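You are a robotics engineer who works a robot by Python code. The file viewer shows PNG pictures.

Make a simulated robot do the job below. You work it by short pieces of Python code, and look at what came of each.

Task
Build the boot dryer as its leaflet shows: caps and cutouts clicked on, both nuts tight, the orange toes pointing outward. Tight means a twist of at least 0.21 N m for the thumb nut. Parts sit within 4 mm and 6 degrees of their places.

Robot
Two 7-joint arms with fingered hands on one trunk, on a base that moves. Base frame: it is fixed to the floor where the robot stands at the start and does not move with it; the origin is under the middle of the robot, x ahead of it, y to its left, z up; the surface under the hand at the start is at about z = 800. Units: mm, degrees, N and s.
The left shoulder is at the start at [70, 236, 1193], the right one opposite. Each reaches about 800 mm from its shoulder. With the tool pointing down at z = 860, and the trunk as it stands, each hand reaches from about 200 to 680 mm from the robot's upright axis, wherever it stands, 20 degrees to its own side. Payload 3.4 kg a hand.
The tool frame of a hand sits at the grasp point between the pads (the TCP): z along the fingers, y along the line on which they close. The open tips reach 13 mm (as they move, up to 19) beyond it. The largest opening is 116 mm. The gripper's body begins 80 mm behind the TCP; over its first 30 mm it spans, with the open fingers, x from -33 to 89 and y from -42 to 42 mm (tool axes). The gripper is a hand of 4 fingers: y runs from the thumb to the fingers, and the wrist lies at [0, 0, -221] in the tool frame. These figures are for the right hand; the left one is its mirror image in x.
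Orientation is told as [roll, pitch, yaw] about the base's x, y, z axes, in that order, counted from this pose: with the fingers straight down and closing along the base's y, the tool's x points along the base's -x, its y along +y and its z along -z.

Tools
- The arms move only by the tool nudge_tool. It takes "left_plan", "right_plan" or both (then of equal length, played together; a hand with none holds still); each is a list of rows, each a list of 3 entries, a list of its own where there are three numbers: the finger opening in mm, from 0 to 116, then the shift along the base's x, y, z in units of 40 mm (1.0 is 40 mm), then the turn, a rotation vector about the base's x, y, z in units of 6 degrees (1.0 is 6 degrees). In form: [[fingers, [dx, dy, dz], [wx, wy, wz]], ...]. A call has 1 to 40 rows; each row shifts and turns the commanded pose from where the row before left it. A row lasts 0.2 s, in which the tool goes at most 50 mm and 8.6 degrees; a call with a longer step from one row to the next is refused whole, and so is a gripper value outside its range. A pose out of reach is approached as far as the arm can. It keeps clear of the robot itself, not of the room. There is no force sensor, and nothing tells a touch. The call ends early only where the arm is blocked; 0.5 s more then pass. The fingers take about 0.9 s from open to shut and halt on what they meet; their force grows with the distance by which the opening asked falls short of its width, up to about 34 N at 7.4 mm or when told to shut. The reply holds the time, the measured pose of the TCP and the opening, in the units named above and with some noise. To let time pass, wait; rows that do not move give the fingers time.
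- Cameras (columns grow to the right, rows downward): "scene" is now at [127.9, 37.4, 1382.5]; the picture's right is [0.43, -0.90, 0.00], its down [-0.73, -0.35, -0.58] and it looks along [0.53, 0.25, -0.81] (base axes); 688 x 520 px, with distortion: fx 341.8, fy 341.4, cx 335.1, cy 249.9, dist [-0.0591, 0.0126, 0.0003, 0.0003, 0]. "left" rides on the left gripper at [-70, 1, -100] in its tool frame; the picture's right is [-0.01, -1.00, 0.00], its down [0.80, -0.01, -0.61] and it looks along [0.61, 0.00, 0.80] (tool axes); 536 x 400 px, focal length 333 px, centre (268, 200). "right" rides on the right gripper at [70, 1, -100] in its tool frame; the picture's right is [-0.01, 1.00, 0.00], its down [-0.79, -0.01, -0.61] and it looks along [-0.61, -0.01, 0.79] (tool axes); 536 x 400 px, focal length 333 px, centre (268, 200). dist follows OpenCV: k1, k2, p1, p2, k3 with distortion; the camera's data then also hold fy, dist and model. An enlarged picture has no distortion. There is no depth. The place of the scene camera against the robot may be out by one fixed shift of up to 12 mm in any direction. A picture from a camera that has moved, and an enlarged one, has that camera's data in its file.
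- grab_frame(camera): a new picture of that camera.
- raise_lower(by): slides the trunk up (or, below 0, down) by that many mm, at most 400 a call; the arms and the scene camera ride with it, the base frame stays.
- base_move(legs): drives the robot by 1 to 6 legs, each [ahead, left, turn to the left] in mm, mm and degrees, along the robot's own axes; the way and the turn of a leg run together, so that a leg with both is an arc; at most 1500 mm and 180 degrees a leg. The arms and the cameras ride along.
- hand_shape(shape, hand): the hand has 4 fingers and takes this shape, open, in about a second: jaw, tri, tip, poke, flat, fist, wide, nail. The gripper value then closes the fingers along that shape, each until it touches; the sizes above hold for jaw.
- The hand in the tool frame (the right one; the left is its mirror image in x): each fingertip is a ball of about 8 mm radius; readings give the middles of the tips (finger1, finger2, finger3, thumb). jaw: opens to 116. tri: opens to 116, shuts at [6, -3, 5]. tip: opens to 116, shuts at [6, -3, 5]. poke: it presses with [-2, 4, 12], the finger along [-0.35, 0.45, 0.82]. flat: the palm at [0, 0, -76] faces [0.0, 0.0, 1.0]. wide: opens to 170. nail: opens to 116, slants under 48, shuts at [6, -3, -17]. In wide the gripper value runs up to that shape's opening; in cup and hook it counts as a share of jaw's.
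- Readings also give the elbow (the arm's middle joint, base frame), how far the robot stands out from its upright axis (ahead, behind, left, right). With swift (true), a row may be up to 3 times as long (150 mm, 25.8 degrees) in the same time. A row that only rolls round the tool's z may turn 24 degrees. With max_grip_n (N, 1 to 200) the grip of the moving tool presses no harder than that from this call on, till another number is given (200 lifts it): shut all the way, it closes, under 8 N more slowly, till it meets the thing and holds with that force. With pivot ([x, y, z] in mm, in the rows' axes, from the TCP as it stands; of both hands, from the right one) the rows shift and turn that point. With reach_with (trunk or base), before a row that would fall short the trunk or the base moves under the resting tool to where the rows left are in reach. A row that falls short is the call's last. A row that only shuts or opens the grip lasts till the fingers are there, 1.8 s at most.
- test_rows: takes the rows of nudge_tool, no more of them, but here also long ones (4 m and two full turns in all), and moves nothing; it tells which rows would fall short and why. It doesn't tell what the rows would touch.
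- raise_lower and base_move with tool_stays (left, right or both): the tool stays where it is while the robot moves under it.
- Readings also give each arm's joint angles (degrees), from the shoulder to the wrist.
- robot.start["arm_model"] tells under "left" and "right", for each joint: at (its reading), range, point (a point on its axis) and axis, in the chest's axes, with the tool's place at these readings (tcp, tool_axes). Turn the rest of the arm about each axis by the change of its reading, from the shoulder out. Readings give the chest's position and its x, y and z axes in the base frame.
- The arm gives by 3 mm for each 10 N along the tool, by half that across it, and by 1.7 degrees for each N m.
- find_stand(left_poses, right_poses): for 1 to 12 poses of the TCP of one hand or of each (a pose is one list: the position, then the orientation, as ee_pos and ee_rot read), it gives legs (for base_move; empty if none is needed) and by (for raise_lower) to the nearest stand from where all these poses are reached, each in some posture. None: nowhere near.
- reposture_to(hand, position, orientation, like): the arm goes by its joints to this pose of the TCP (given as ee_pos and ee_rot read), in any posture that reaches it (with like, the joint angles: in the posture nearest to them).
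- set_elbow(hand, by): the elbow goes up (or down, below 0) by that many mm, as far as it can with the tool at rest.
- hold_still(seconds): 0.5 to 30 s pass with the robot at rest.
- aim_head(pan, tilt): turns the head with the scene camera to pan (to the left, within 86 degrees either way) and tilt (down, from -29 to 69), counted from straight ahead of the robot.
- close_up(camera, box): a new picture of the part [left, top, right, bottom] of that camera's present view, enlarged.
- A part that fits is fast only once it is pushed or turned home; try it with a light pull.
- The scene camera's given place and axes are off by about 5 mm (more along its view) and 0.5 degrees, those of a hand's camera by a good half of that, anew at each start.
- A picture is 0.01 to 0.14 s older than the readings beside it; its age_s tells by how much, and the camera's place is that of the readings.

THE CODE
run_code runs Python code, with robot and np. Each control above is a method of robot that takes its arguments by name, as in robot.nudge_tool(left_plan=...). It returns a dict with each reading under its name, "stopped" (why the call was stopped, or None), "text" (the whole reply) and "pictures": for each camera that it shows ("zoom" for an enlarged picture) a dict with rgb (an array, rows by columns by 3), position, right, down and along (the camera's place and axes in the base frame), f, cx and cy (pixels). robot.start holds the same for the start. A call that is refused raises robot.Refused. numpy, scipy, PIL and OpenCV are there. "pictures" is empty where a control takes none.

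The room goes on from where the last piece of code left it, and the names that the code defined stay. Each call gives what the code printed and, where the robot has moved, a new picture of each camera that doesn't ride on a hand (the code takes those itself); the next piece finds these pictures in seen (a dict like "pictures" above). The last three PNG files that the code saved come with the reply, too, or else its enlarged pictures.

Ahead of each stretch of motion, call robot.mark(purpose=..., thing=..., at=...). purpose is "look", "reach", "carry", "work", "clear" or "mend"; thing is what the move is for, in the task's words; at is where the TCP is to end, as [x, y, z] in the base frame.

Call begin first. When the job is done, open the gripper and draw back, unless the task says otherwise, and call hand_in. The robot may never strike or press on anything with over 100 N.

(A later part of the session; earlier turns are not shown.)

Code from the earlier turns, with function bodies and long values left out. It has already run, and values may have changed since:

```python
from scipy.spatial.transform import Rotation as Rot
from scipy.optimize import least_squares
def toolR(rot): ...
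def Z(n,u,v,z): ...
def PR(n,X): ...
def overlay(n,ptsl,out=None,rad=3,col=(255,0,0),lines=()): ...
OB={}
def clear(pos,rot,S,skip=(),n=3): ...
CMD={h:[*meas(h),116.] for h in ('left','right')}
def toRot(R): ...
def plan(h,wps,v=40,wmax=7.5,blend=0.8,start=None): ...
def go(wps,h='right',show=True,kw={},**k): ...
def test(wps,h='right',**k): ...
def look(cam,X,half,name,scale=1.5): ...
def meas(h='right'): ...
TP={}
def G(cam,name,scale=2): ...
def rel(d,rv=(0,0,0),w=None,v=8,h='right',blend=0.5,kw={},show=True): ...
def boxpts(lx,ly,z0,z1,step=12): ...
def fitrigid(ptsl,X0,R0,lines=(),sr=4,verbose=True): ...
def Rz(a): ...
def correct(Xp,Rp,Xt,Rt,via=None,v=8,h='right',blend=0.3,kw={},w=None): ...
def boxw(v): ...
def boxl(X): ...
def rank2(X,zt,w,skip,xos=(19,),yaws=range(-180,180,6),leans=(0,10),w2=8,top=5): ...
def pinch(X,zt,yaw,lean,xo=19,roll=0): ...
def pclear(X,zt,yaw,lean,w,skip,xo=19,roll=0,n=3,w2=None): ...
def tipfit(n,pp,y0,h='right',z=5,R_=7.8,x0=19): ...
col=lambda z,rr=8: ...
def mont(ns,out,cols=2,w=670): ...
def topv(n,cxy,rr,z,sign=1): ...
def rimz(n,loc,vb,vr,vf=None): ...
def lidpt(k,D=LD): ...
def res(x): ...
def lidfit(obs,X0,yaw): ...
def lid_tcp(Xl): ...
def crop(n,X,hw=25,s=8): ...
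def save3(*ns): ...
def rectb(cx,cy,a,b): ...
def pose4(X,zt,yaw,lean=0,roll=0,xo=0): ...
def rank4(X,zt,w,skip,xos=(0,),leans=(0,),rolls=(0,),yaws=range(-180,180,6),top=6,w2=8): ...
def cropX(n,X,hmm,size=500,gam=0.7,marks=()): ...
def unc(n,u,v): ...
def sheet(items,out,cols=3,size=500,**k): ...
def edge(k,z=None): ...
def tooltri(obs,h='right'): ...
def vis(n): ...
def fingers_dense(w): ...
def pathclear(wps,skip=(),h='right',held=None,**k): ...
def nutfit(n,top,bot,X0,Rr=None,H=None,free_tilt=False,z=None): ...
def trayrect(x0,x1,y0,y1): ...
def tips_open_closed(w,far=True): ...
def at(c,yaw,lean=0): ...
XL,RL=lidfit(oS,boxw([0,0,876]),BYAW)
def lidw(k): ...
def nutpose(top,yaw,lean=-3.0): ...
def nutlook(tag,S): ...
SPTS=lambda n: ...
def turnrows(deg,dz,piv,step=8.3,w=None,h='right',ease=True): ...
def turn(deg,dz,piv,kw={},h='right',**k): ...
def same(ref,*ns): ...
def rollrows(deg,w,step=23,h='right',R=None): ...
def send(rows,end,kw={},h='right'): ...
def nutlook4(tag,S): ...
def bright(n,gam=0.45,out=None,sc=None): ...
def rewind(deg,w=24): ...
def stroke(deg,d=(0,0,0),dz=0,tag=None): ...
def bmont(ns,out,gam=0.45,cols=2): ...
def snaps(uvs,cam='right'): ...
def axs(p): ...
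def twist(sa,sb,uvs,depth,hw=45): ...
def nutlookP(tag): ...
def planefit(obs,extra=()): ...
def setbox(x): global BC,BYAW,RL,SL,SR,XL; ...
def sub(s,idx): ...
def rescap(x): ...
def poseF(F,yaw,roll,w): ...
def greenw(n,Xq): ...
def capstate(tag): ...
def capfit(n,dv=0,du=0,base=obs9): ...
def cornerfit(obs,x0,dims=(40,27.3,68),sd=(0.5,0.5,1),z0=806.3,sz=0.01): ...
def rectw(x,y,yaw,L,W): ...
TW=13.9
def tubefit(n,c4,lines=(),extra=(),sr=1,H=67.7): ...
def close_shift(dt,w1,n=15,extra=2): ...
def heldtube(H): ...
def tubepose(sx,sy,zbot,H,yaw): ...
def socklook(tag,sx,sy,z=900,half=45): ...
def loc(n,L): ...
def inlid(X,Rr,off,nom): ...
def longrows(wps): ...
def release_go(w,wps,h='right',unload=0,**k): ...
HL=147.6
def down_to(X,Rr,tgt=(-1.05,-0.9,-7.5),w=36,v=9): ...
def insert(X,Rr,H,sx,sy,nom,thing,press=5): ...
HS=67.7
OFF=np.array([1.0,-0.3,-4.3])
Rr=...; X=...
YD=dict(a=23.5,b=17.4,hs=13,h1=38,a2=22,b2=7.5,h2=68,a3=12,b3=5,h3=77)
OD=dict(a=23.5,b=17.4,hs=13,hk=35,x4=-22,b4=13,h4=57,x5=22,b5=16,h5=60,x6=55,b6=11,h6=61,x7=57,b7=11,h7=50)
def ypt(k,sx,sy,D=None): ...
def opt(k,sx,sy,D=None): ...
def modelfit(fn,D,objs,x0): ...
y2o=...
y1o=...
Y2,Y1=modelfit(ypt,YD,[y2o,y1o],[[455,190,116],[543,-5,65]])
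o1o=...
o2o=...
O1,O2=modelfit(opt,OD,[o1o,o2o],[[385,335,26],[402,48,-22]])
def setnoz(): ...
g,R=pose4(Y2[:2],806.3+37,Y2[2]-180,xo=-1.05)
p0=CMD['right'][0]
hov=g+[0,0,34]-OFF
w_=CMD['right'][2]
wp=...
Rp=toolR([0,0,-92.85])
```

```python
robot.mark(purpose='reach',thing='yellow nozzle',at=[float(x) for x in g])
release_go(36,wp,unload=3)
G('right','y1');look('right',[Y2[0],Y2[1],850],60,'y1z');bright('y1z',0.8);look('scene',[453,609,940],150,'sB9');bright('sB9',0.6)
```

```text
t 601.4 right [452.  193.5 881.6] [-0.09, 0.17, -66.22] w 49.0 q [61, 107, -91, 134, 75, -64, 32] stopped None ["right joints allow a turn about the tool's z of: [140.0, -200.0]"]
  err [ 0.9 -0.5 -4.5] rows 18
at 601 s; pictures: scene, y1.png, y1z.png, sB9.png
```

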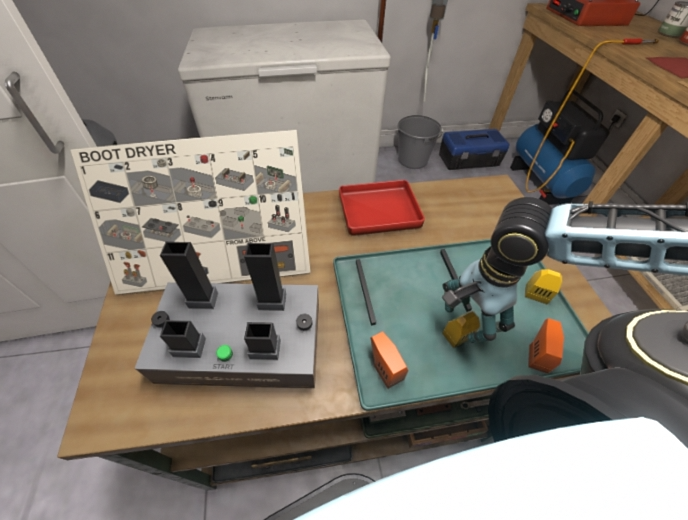

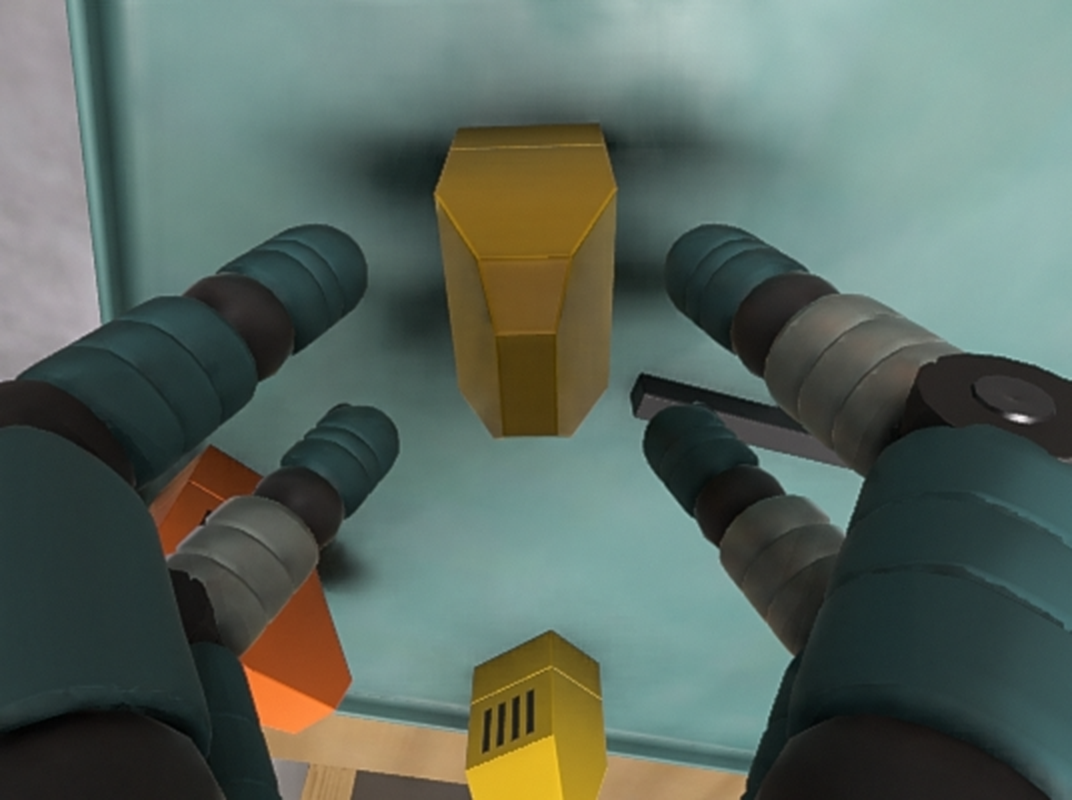

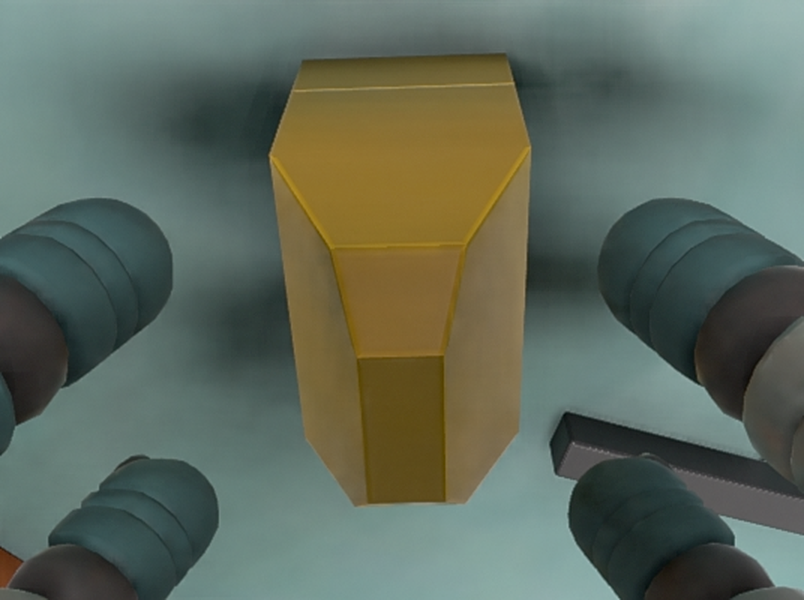

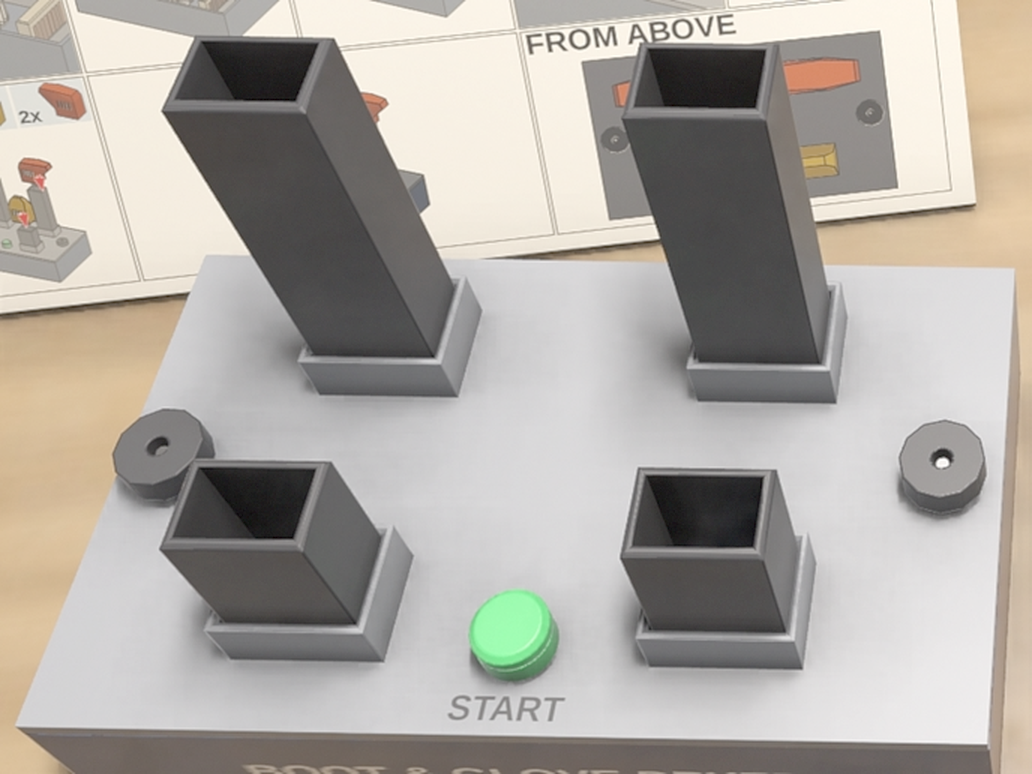

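```python
loc('sB9',[('sB9',k,u,v) for k,u,v in (('sFL_FL',204,630),('sFL_FR',364,633),('sFL_BR',395,527),('sFL_FL0',230,658),('sFL_FR0',384,661),('sFL_BR0',414,555),('sFR_FL',636,637),('sFR_FR',798,640),('sFR_BR',809,535),('sFR_FL0',647,665),('sFR_FR0',803,668),('sBL_FL',298,362),('sBL_FR',442,365),('sBL_BR',466,278),('sBL_FR0',458,396),('sBR_FL',687,368),('sBR_FR',834,371),('sBR_FR0',837,403),('lidBL',205,255),('lidBR',1014,269),('lidFL',16,727),('lidFR',987,745))])
TT={}
for k,(sx,sy,H,c) in dict(FL=(-1,1,HS,[(160,547),(303,549),(332,462),(195,460)]),FR=(-1,-1,HS,[(620,557),(765,558),(776,470),(638,467)]),BL=(1,1,HL,[(163,110),(304,111),(334,39),(196,37)]),BR=(1,-1,HL,[(622,118),(768,120),(778,45),(640,43)])).items():
    Q=np.array([RL.T@(Z('sB9',u,v,875.2+H+0.3)-XL) for u,v in c]);TT[k]=Q.mean(0)
    print(k,Q.mean(0).round(1).tolist(),'len',np.linalg.norm(Q[0]-Q[1]).round(1),np.linalg.norm(Q[3]-Q[2]).round(1),'wid',np.linalg.norm(Q[0]-Q[3]).round(1),'yaw',np.degrees(np.arctan2(*(Q[0]+Q[3]-Q[1]-Q[2])[[1,0]])).round(1))
def nozfit(fn,L,sr=1,flip=1):
    n=L[0][0];pt,Rt=TP[n]['right'];R0=Rt@np.diag([-flip,flip,-1.])
    X,Rr=fitrigid([(m,fn(k,sx,sy),uv) for m,k,sx,sy,uv in L],pt+Rt@[0,0,45],R0,sr=sr)
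    print('  foot in tool',np.round(Rt.T@(X-pt),2).tolist(),'turn in tool',np.round(Rt.T@Rot.from_matrix(Rr@R0.T).as_rotvec(degrees=True),2).tolist());return X,Rr
def pairs(n,**kw):
    L=[]
    for key_,(l,rr) in kw.items():
        sx=-1 if key_[0]=='n' else 1
        if l: L.append((n,key_[1],sx,-1,l))
        if rr: L.append((n,key_[1],sx,1,rr))
    return L
y1h=pairs('y1z',n0=((303,60),(507,53)),ns=((293,91),(515,84)),n1=((270,155),(531,147)),n2=((331,247),(467,244)),n3=((357,357),(444,355)),f3=((366,503),(446,501)),f1=((306,438),(519,432)),f2=((356,506),(466,503)))
X,Rr=nozfit(ypt,y1h)
```

```text
cam sB9 [-0.46, 0.62, 0.47, -0.02, 0.05, -0.05] res [1.1, 0.4, -1.0, 0.2, -0.6, -2.4, 1.6, 1.2, 0.8, 0.9, 0.5, 0.3, -0.3, 0.9, -4.0, 0.7, -0.8, -3.3, 2.4, 1.5, -0.1, 1.2, 0.5, -0.1, -1.2, -0.7, 0.4, -2.3, 0.4, 1.5, -0.4, 0.3, -4.8, -0.3, -0.6, 0.8, 1.6, -1.1, 0.2, -1.9, 0.2, -0.4, -0.4, -1.2]
FL [-45.3, 64.0, 68.0] len 39.9 39.6 wid 26.9 yaw 90.2
FR [-45.6, -64.5, 68.0] len 40.4 39.8 wid 27.7 yaw 90.2
BL [46.9, 64.4, 147.9] len 39.1 39.7 wid 27.0 yaw 90.4
BR [46.9, -63.6, 147.9] len 40.5 39.6 wid 27.6 yaw 90.1
pos [453.45, 193.27, 806.35] rot vs nominal [0.06, -0.37, 1.59] sd [0.16, 0.17, 0.32, 0.16, 0.15, 0.17] res [1, 0, -1, 0, 0, -1, -1, -1, 0, 1, 0, 1, 1, 1, -1, 0, -1, -2, 0, -2, 2, 1, 1, 2, 0, -1, 0, 0, -1, 0, 0, 1]
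  foot in tool [-0.98, 1.32, 75.24] turn in tool [-0.36, -0.09, -1.59]
at 601 s; pictures: none, as the robot has not moved
```

```python
def down_close(X,Rr,tgt,flip=1,w=42,n=18,v=10):
    pt,Rt=meas('right');p,R,_=CMD['right'];d=Rt.T@(X-pt)-np.array(tgt);dy=(Rot.from_matrix(Rr@(Rt@np.diag([-flip,flip,-1.])).T).as_rotvec(degrees=True))[2]
    R2=Rz(dy+0.0)@R;dw=Rt@d;print('move',d,dy)
    rows,end,_=plan('right',[(p+[dw[0],dw[1],dw[2]*0.3],R2,None,v),(p+dw,R2,w,v)],blend=0.4)
    rows+=[[float(w-3),[0,0,0],[0,0,0]]]+[[0.,[0,0,0],[0,0,0]]]*3;end[2]=0
    send(rows,end,kw={'max_grip_n':n})
down_close(X,Rr,(-1.05,-0.7,41.7))
pt,Rt=meas('right');look('right',pt+Rt@[-1,-1,0],60,'y2z');bright('y2z',0.8);G('right','y2')
```

```text
move [ 0.1  2.  33.5] 1.5899566167308994
t 604.3 right [453.5 195.3 848.9] [0.06, 0.31, -64.44] w 31.9 q [58, 102, -94, 130, 71, -59, 32] stopped None ["right joints allow a turn about the tool's z of: [140.0, -200.0]"]
  err [ 0.5  0.4 -3.6] yaw err -1.04 [[19.1, 22.0, 4.1], [-18.5, 22.3, 4.3], [-18.8, -22.6, 4.4], [19.0, -23.4, 4.6]] ["right joints allow a turn about the tool's z of: [140.0, -200.0]"]
at 604 s; pictures: scene, y2z.png, y2.png
```

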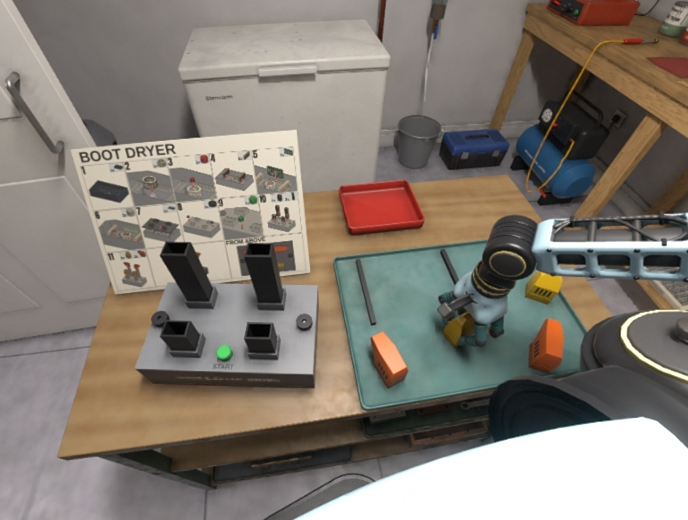

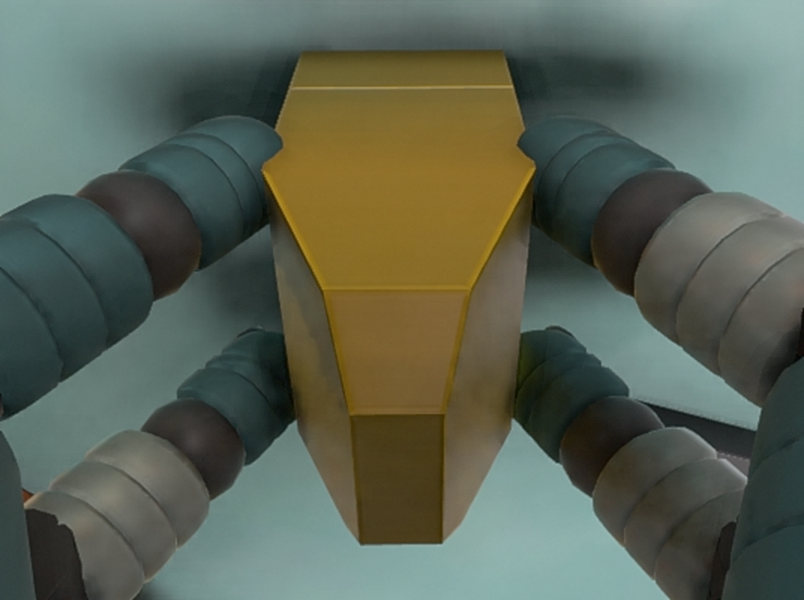

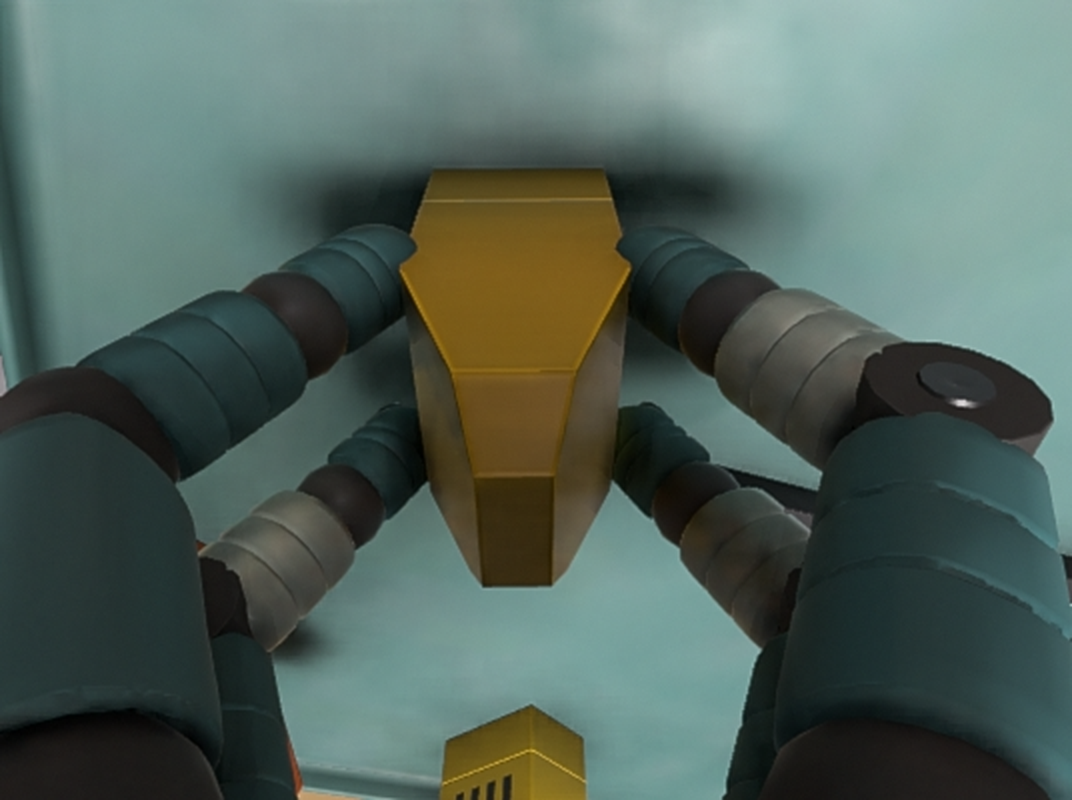

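```python
y2h=pairs('y2z',n0=((300,51),(504,50)),ns=((289,89),(514,87)),n1=((261,167),(536,165)),n2=((324,291),(470,290)),n3=((350,415),(446,414)),f3=((360,545),(443,544)))
X,Rr=nozfit(ypt,y2h)
pt,Rt=meas('right');HT=Rt.T@(X-pt);HR=Rt.T@Rr
for k in ('y2','y2t'): OB.pop(k,None)
def heldnoz(x0=-23.4,x1=23.4,H=78):
    B=boxpts(x1-x0,34.8,0,H);B[:,0]+=(x0+x1)/2;return np.column_stack([B[:,:3]@HR.T+HT,B[:,3]])
def nozpose(k,gap,yaw):
    R=Rz(yaw)@HR.T;X=XL+RL@TT[k]+[0,0,gap];return X-R@HT-OFF,R
OFF=np.array([1.0,-0.3,-4.3])
p0=CMD['right'][0]
g,R=nozpose('FL',9,-92.85)
wp=[(p0+[1,1,30],None,None,14),(p0+[16,30,105],None,None,35),(np.array([470,320,g[2]+2]),toolR([0,0,-82]),None,45),(np.array([418,425,g[2]+12]),R,None,45),(np.array([402,520,g[2]+12]),R,None,45),(g+[-3,-45,10],R,None,45),(g,R,None,16)]
print(g,pathclear(wp,held=heldnoz()));test(wp)
```

```text
pos [452.33, 194.59, 807.6] rot vs nominal [-0.03, 0.63, -0.11] sd [0.24, 0.22, 0.4, 0.21, 0.2, 0.27] res [2, 0, -2, -1, 1, -2, -2, -1, 1, 4, 0, 4, 0, 0, 0, 0, -1, -1, 0, -1, 0, 2, 0, 2]
  foot in tool [-0.37, -1.36, 41.32] turn in tool [0.58, 0.24, 0.12]
[412.5 677.  997.8] [(13.0, 'tFL', 20), (24.0, 'tFR', 14), (34.8, 'tBL', 20), (35.8, 'battR', 1)]
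21 every row is in reach
right fingertips at the last pose, as now bent (base frame): [[435.0, 694.0, 990.0], [433.0, 656.0, 990.0], [388.0, 659.0, 989.0], [391.0, 697.0, 989.0]]
at 604 s; pictures: scene
```

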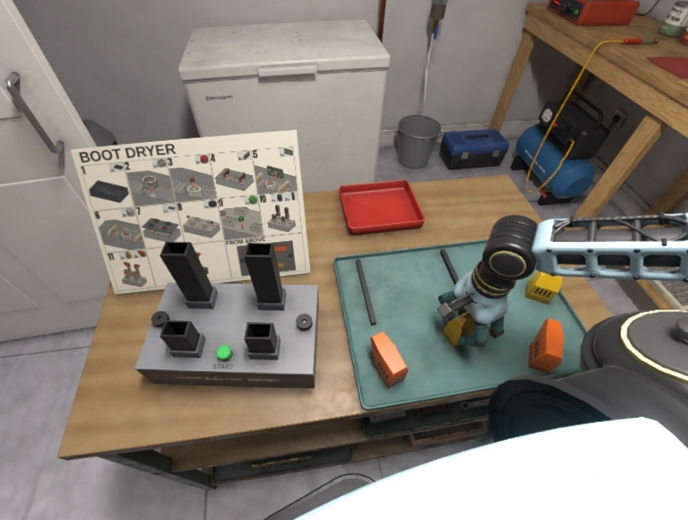

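```python
robot.mark(purpose='carry',thing='yellow nozzle',at=[float(x) for x in g-[0,0,30]])
go(wp)
def nozlook(tag,k,half=50):
    X=XL+RL@TT[k];G('right',tag);look('right',X+[0,0,8],half,tag+'z');look('scene',X-[0,0,15],70,'s'+tag);bright(tag+'z',0.6);bright('s'+tag,0.6)
nozlook('y3','FL')
```

```text
t 609.6 right [412.7 676.3 993. ] [0.7, 0.15, -93.82] w 31.9 q [82, 4, -82, 84, 80, -97, 107] stopped None ["right joints allow a turn about the tool's z of: [70.0, -270.0]"]
  err [ 0.2 -0.7 -4.8] rows 21
at 610 s; pictures: scene, y3.png, y3z.png, sy3.png
```

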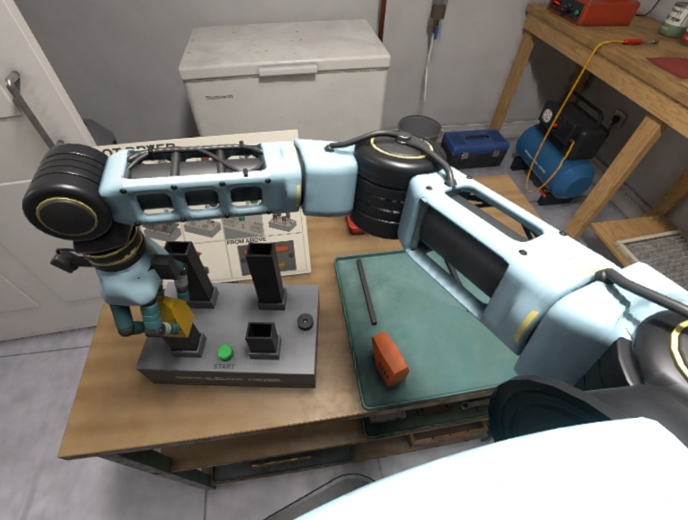

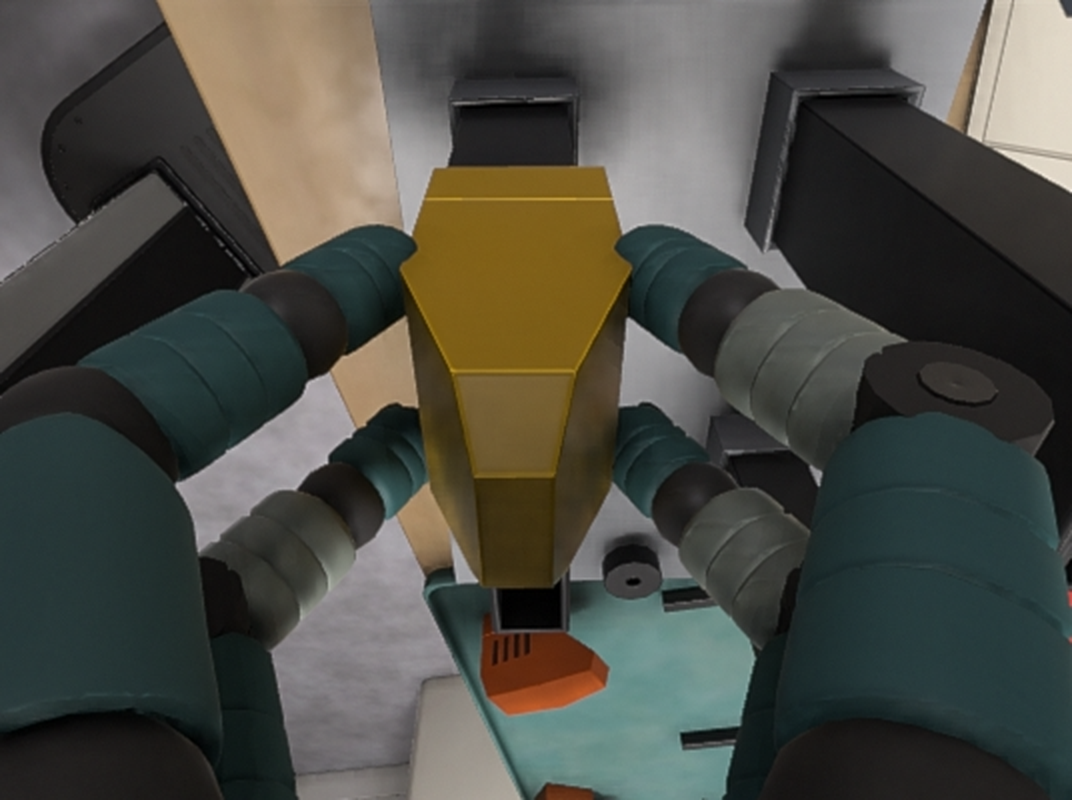

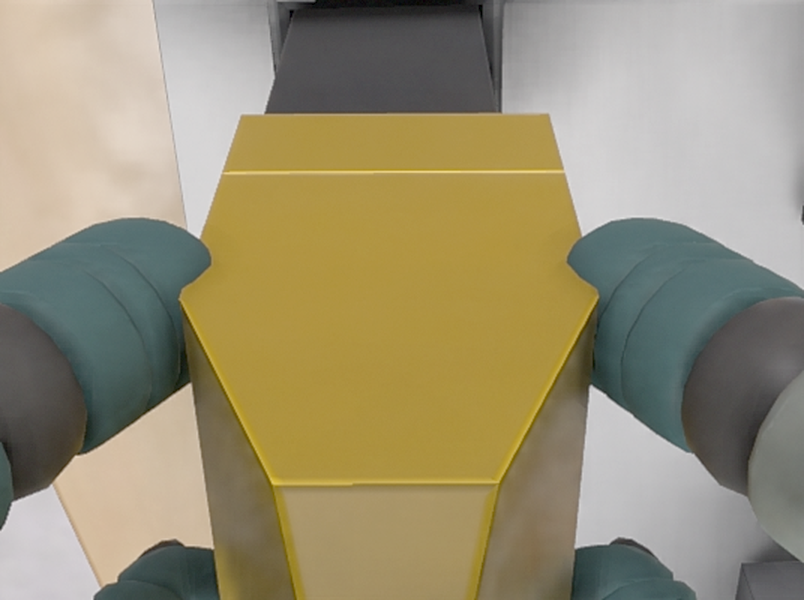

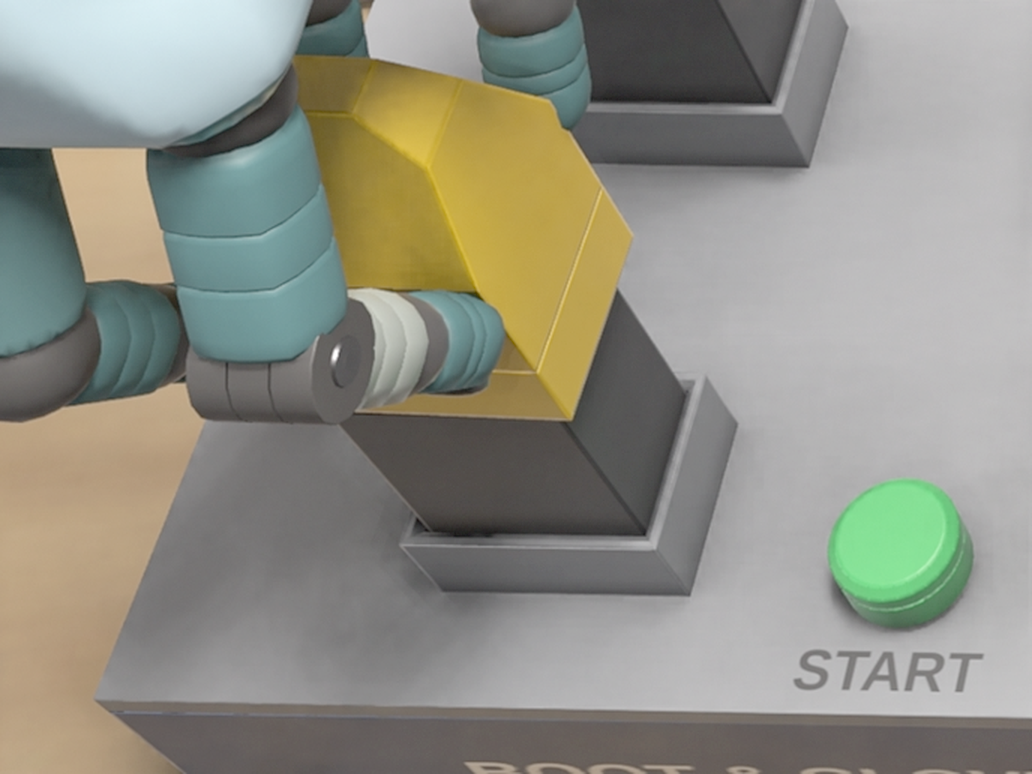

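```python
loc('y3',[('y3',k,u,v) for k,u,v in (('sFL_FL',448,101),('sFL_BL',578,97),('sFL_FL0',455,81),('sFL_BL0',573,79),('sBL_FL',797,92),('sBL_BL',923,89),('sBL_FL0',771,72),('sBL_BL0',887,69),('sBL_FR',766,252),('sBL_FR0',745,226),('lidFR',456,584),('sBR_FL0',711,417))])
loc('sy3',[('sy3',k,u,v) for k,u,v in (('sFL_FL',400,546),('sFL_FR',657,550),('sFL_BR',705,375),('sFL_FL0',442,590),('sFL_FR0',690,596),('sFL_BR0',739,424),('lidFL',95,701),('sBL_FR',782,111),('sBL_FR0',809,167),('sBL_BR0',848,26))])
Lh=pairs('y3z',n0=((241,114),(549,114)),ns=((224,174),(564,172)),n1=((179,298),(600,295)),n2=((274,485),(498,484)))+pairs('y3',n3=((475,476),(557,475)),f3=((482,588),(553,587)))
Ls=pairs('sy3',f0=((571,421),(634,237)),fs=((537,373),(601,188)),f1=(None,(551,100)),f2=((428,167),(461,80)),f3=((354,115),(374,60)))
def nozin(fn,L,k,nom):
    X,Rr=fitrigid([(m,fn(q,sx,sy),uv) for m,q,sx,sy,uv in L],XL+RL@TT[k]+[0,0,9],RL@Rz(nom),sr=3);print(inlid(X,Rr,[0,0,0],nom),'tube top',TT[k].round(1));return X,Rr
for L in (Lh,Lh+Ls): X,Rr=nozin(ypt,L,'FL',-90)
def tubelines(k,H,sx,sy):
    c=TT[k];b=np.array([46*sx,64*sy,0]);return [[XL+RL@(b+[i*TW,j*20,0]),XL+RL@(c+[i*TW,j*20,0])] for i in (-1,1) for j in (-1,1)]
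overlay('sy3',[],lines=tubelines('FL',HS,-1,1),out='o1');overlay('y3z',[],lines=tubelines('FL',HS,-1,1),out='o2')
```

```text
cam y3 [0.9, -0.23, 1.96, -0.03, 0.01, 0.1] res [1.0, -1.0, 1.4, -0.6, 0.6, 1.0, 1.5, -0.2, -3.8, -1.4, 0.8, -2.0, -1.5, 1.4, 1.5, 1.2, -4.7, 2.2, -2.0, 0.6, 0.4, 0.3, -0.7, -1.2]
cam sy3 [0.02, 0.11, 0.76, -0.08, 0.04, -0.01] res [0.3, -1.0, -1.1, -0.5, 1.3, -1.1, 1.0, 1.4, 0.9, -0.2, -0.5, -0.5, -0.6, -0.5, -1.2, 3.4, -0.0, 1.1, -0.0, 0.7]
pos [412.93, 675.15, 949.98] rot vs nominal [0.49, -0.34, -1.31] sd [0.15, 0.15, 0.3, 0.18, 0.11, 0.25] res [1, 1, 0, 0, -1, -3, 0, -2, 1, 2, -1, 3, 1, -1, 0, -1, -1, 0, -1, 1, 1, 1, 0, 1]
([-44.86, 63.0, 74.78], [0.51, -0.31, -1.31]) tube top [-45.3  64.   68. ]
pos [413.15, 674.73, 949.32] rot vs nominal [0.59, -0.35, -0.71] sd [0.11, 0.13, 0.12, 0.12, 0.11, 0.17] res [2, 4, -1, 0, 0, 1, -1, -2, 3, 6, -2, 3, 3, 1, 0, -1, 1, 0, -1, 0, 4, -1, 2, -1, -1, -2, -4, -1, 0, 1, -1, 0, -6, 2, -2, 3, -1, 2, -2, 4, 1, 2]
([-44.62, 62.59, 74.12], [0.61, -0.32, -0.71]) tube top [-45.3  64.   68. ]
at 610 s; pictures: o1.png, o2.png
```

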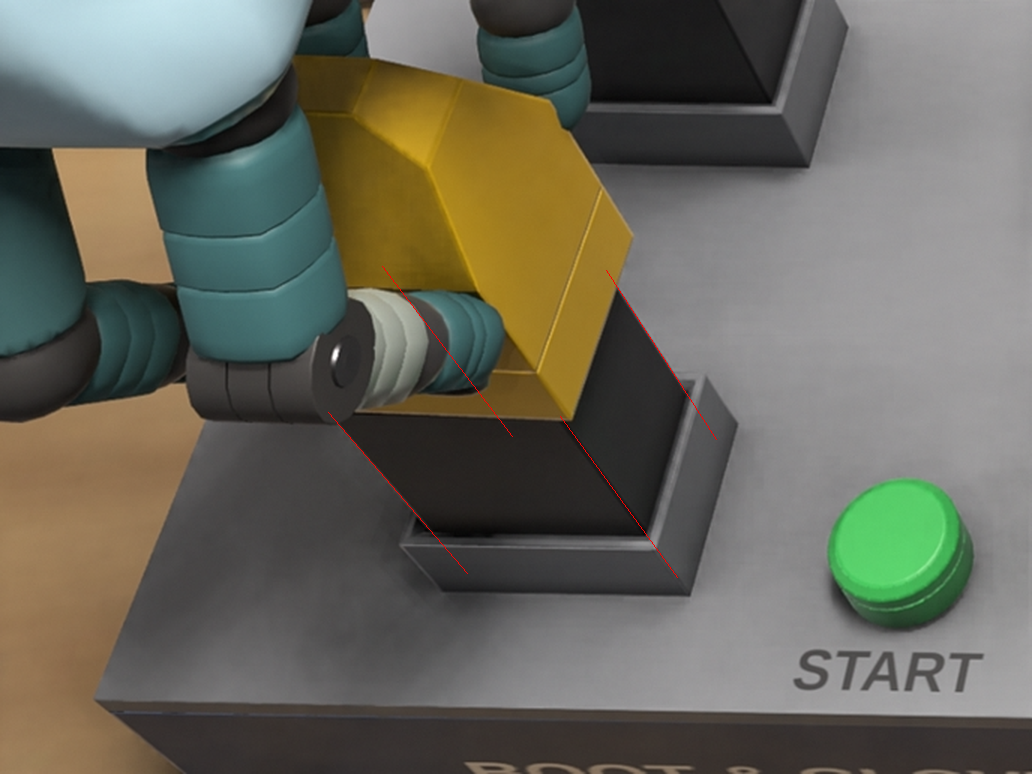

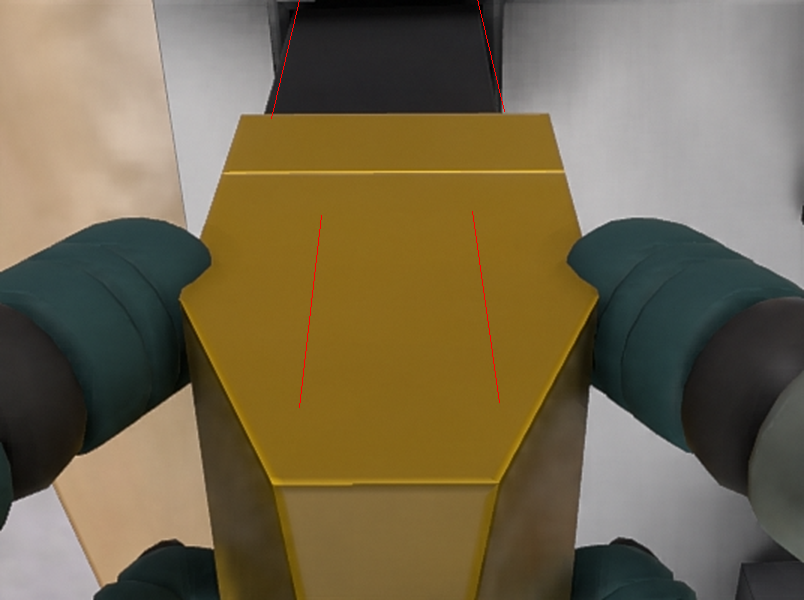

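```python
def slide_on(X,Rr,top,nom,thing,press=4):
    e0=(meas('right')[0]-CMD['right'][0])[2];Xt=XL+RL@np.array(top,float);gap=X[2]-Xt[2]
    correct(X,Rr,Xt-[0,0,9],RL@Rz(nom),via=9+gap*0.55,v=5)
    e1=(meas('right')[0]-CMD['right'][0])[2];print('give',e1-e0)
    if e1-e0>2.8: print('meets something');return False
    robot.mark(purpose='work',thing=thing,at=[float(x) for x in meas('right')[0]-[0,0,8]])
    rel([-0.4,0,-8-press],v=4,kw={'max_grip_n':30});return True
Rm=Rz(-0.3)@Rr
slide_on(X+RL@[-0.1,0.2,0.3],Rm,[-46.1,64,68],-90,'yellow nozzle')
nozlook('y4','FL')
```

```text
t 611.1 right [411.5 678.2 978.1] [0.62, -0.47, -92.78] w 31.9 q [81, 3, -83, 82, 79, -96, 105] stopped None ["right joints allow a turn about the tool's z of: [70.0, -270.0]"]
  err [ 0.1 -0.5 -4.3] rows 5
give 0.4937730628356576
t 612.5 right [411.1 677.8 971. ] [0.8, -0.3, -92.76] w 32.2 q [80, 3, -83, 82, 78, -95, 105] stopped None ["right joints allow a turn about the tool's z of: [70.0, -270.0]"]
  err [ 0.1 -0.9  0.6] rows 6
at 612 s; pictures: scene, y4.png, y4z.png, sy4.png
```

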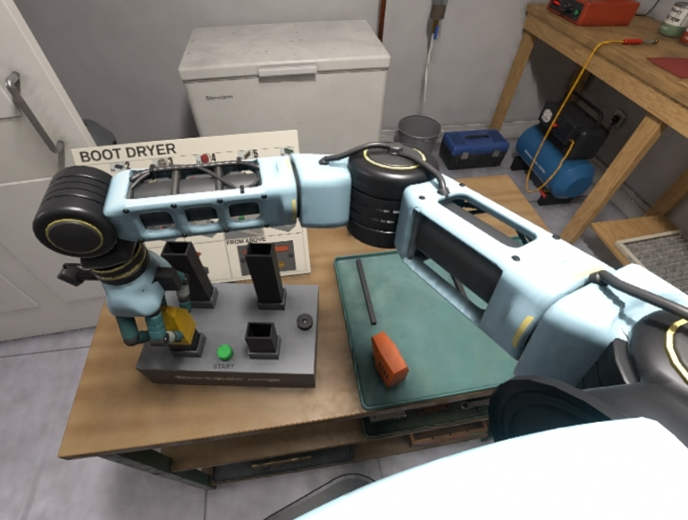

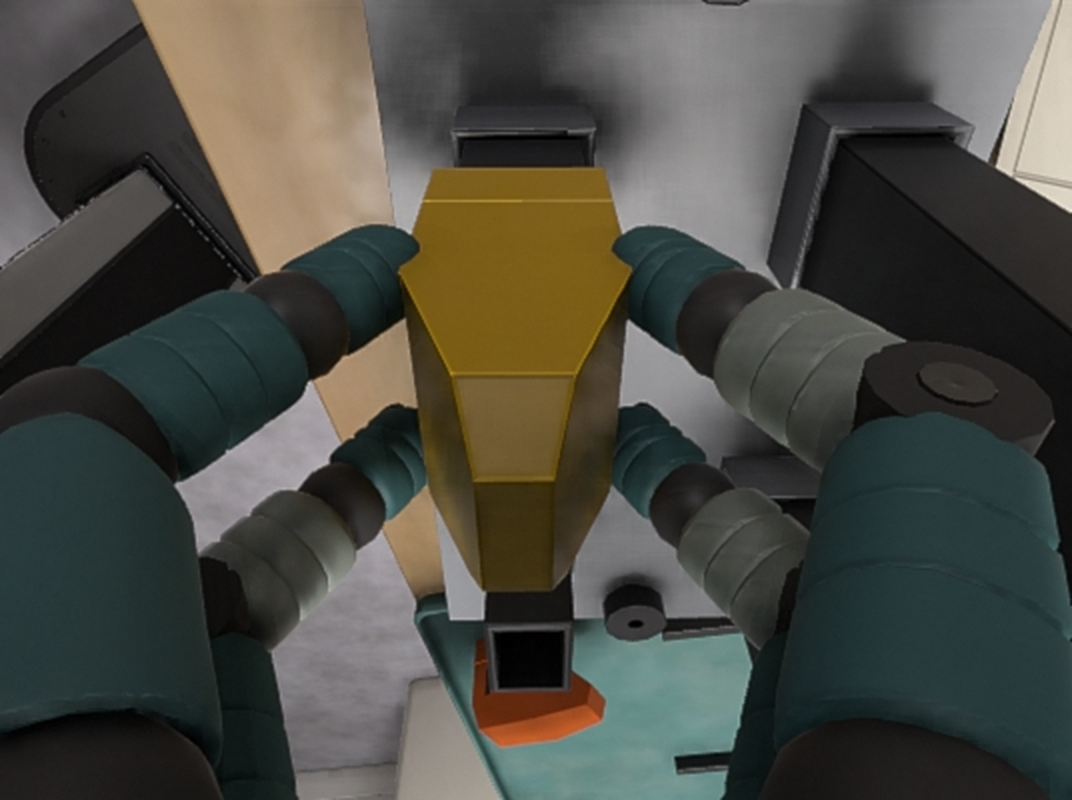

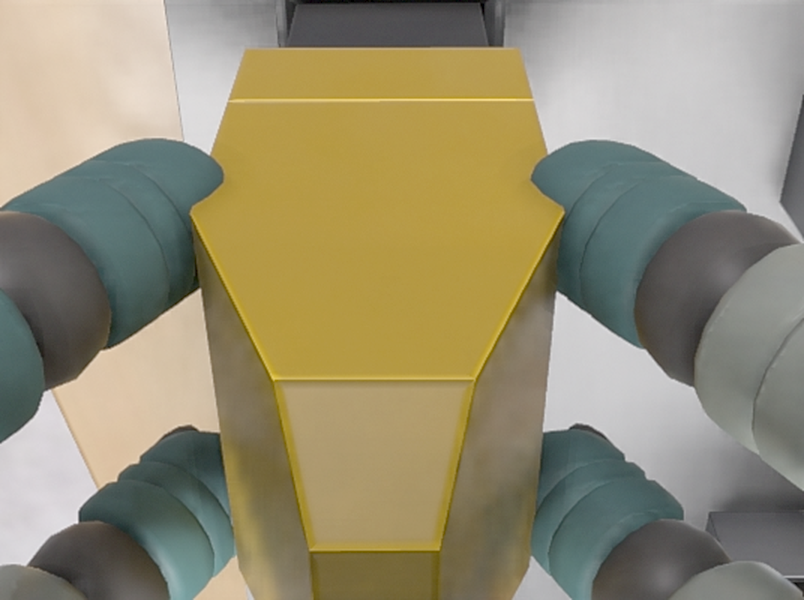

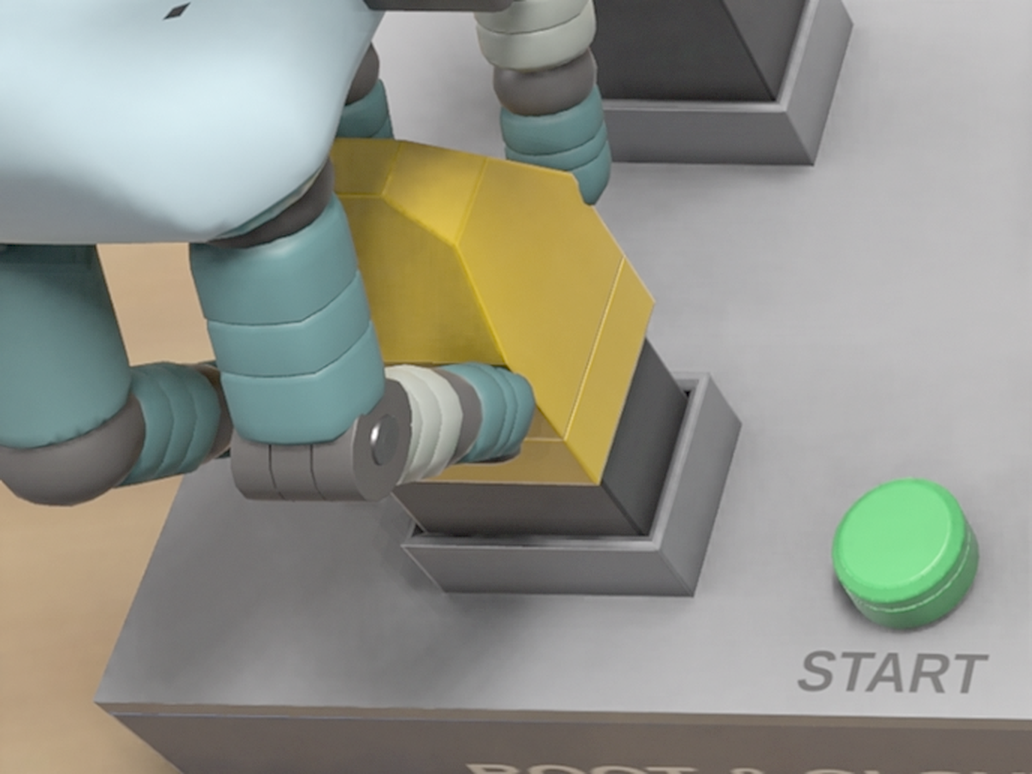

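```python
loc('y4',[('y4',k,u,v) for k,u,v in (('sFL_FL',452,129),('sFL_BL',597,128),('sFL_FL0',458,106),('sFL_BL0',588,106),('sBL_FL',832,127),('sBL_BL',975,126),('sBL_FL0',804,103),('sBL_BL0',933,102),('sBL_FR0',767,264),('lidFR',449,620),('sBR_FL0',723,458))])
loc('sy4',[('sy4',k,u,v) for k,u,v in (('sFL_FL',401,546),('sFL_FR',660,550),('sFL_BR',709,374),('sFL_FL0',443,590),('sFL_FR0',694,596),('sFL_BR0',742,424),('lidFL',94,702),('sBL_FR',787,109),('sBL_FR0',814,166),('sBL_BR0',854,25))])
Lh=pairs('y4z',n0=((246,48),(518,48)),ns=((229,101),(534,100)),n1=((190,214),(565,210)),n2=((274,379),(475,378)),n3=((310,551),(440,550)))+pairs('y4',f3=((481,592),(553,591)))
Ls=pairs('sy4',f0=((599,485),(655,303)),fs=((566,439),(624,256)),f1=(None,(575,176)),f2=((456,245),(487,157)),f3=((384,196),(401,140)))
for L in (Lh,Lh+Ls): X,Rr=nozin(ypt,L,'FL',-90)
OB['nFL']=(rectb(-46,64,17.4,23.3),926,973);OB['nFLt']=(rectb(-46,64,13,22),973,1005)
g,R=pose4(Y1[:2],806.3+37,Y1[2]-180+0.8,xo=-1.05);print(g,clear(g,toRot(R),fingers_dense(48)))
p0=CMD['right'][0];hov=g+[0,0,34]-OFF;w_=CMD['right'][2];CMD['right'][2]=43
wp=[(p0+[0,0,55],None,44,18),(p0+[-8,-80,62],None,44,45),(np.array([408,470,1015]),None,44,48),(np.array([475,310,990]),toolR([0,0,-100]),48,48),(hov+[-5,20,45],R,50,48),(hov,R,48,18)]
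print(pathclear(wp));test(wp);CMD['right'][2]=w_
```

```text
cam y4 [0.35, -1.35, 2.09, -0.03, -0.05, -0.01] res [0.4, 0.1, -0.1, 0.0, 1.2, -0.2, 1.8, -1.0, 0.3, -0.6, 0.1, -0.6, -1.3, 0.6, -1.1, 0.7, -0.7, 0.3, 0.3, 1.7, -0.4, -0.7]
cam sy4 [-0.0, 0.21, 0.57, -0.02, 0.02, -0.07] res [0.7, -0.9, -1.3, -0.2, 0.8, -0.7, 1.7, 2.0, 0.0, 0.6, 0.3, -0.7, -0.0, -0.6, -1.7, 3.5, -0.2, 0.6, -0.7, -0.5]
pos [410.69, 677.29, 927.99] rot vs nominal [0.02, -0.29, -0.21] sd [0.17, 0.15, 0.3, 0.17, 0.12, 0.25] res [0, 1, 2, 0, 0, -2, -1, -2, 0, 0, 0, 3, 1, 1, 0, 1, -1, -2, 1, -2, 1, 1, 0, 2]
([-47.21, 65.03, 52.79], [0.04, -0.29, -0.21]) tube top [-45.3  64.   68. ]
pos [410.79, 677.0, 927.67] rot vs nominal [0.0, -0.28, 0.14] sd [0.11, 0.13, 0.12, 0.13, 0.1, 0.17] res [0, 3, 1, 1, 0, 0, -1, -1, 1, 3, -1, 3, 1, 1, -1, 0, 0, -3, 1, -3, 3, 0, 1, 1, -1, -2, -2, -1, -1, 2, -1, 0, -6, -1, 0, 2, 0, 2, -1, 3, 3, 3]
([-47.09, 64.74, 52.47], [0.02, -0.28, 0.14]) tube top [-45.3  64.   68. ]
[540.   -3.3 847.8] [(6.3, 'y1'), (14.6, 'y1t'), (23.4, 'rimR')]
[(2.8, 'nFL', 0), (7.3, 'nFLt', 1), (8.4, 'y1t', 21), (18.6, 'y1', 23)]
24 every row is in reach
right fingertips at the last pose, as now bent (base frame): [[567.0, 4.0, 878.0], [550.0, -30.0, 878.0], [511.0, -11.0, 878.0], [527.0, 23.0, 879.0]]
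at 612 s; pictures: scene
```

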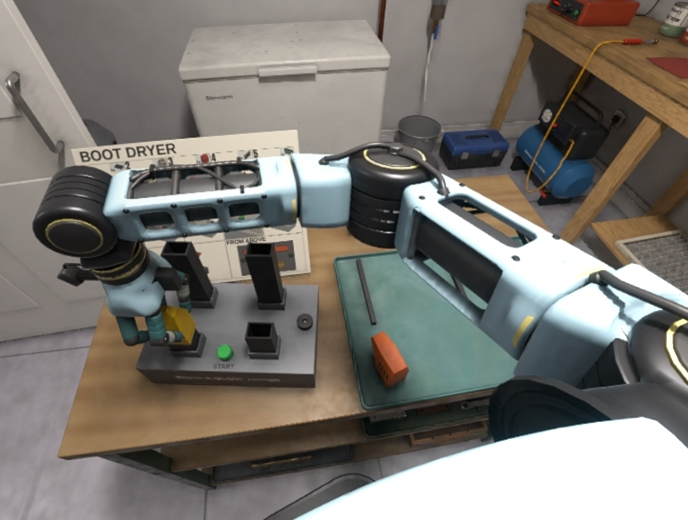

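```python
robot.mark(purpose='reach',thing='yellow nozzle',at=[float(x) for x in g])
release_go(43,wp,unload=3)
G('right','z1');look('right',[Y1[0],Y1[1],850],60,'z1z');bright('z1z',0.8);look('scene',[453,609,940],150,'sB10');bright('sB10',0.6)
```

```text
t 618.9 right [539.3  -4.  879.7] [-0.05, 0.33, -116.2] w 48.4 q [66, 108, -95, 94, 96, -62, 35] stopped None ["right joints allow a turn about the tool's z of: [130.0, -200.0]"]
  err [ 0.3 -1.  -6.4] rows 26
at 619 s; pictures: scene, z1.png, z1z.png, sB10.png
```

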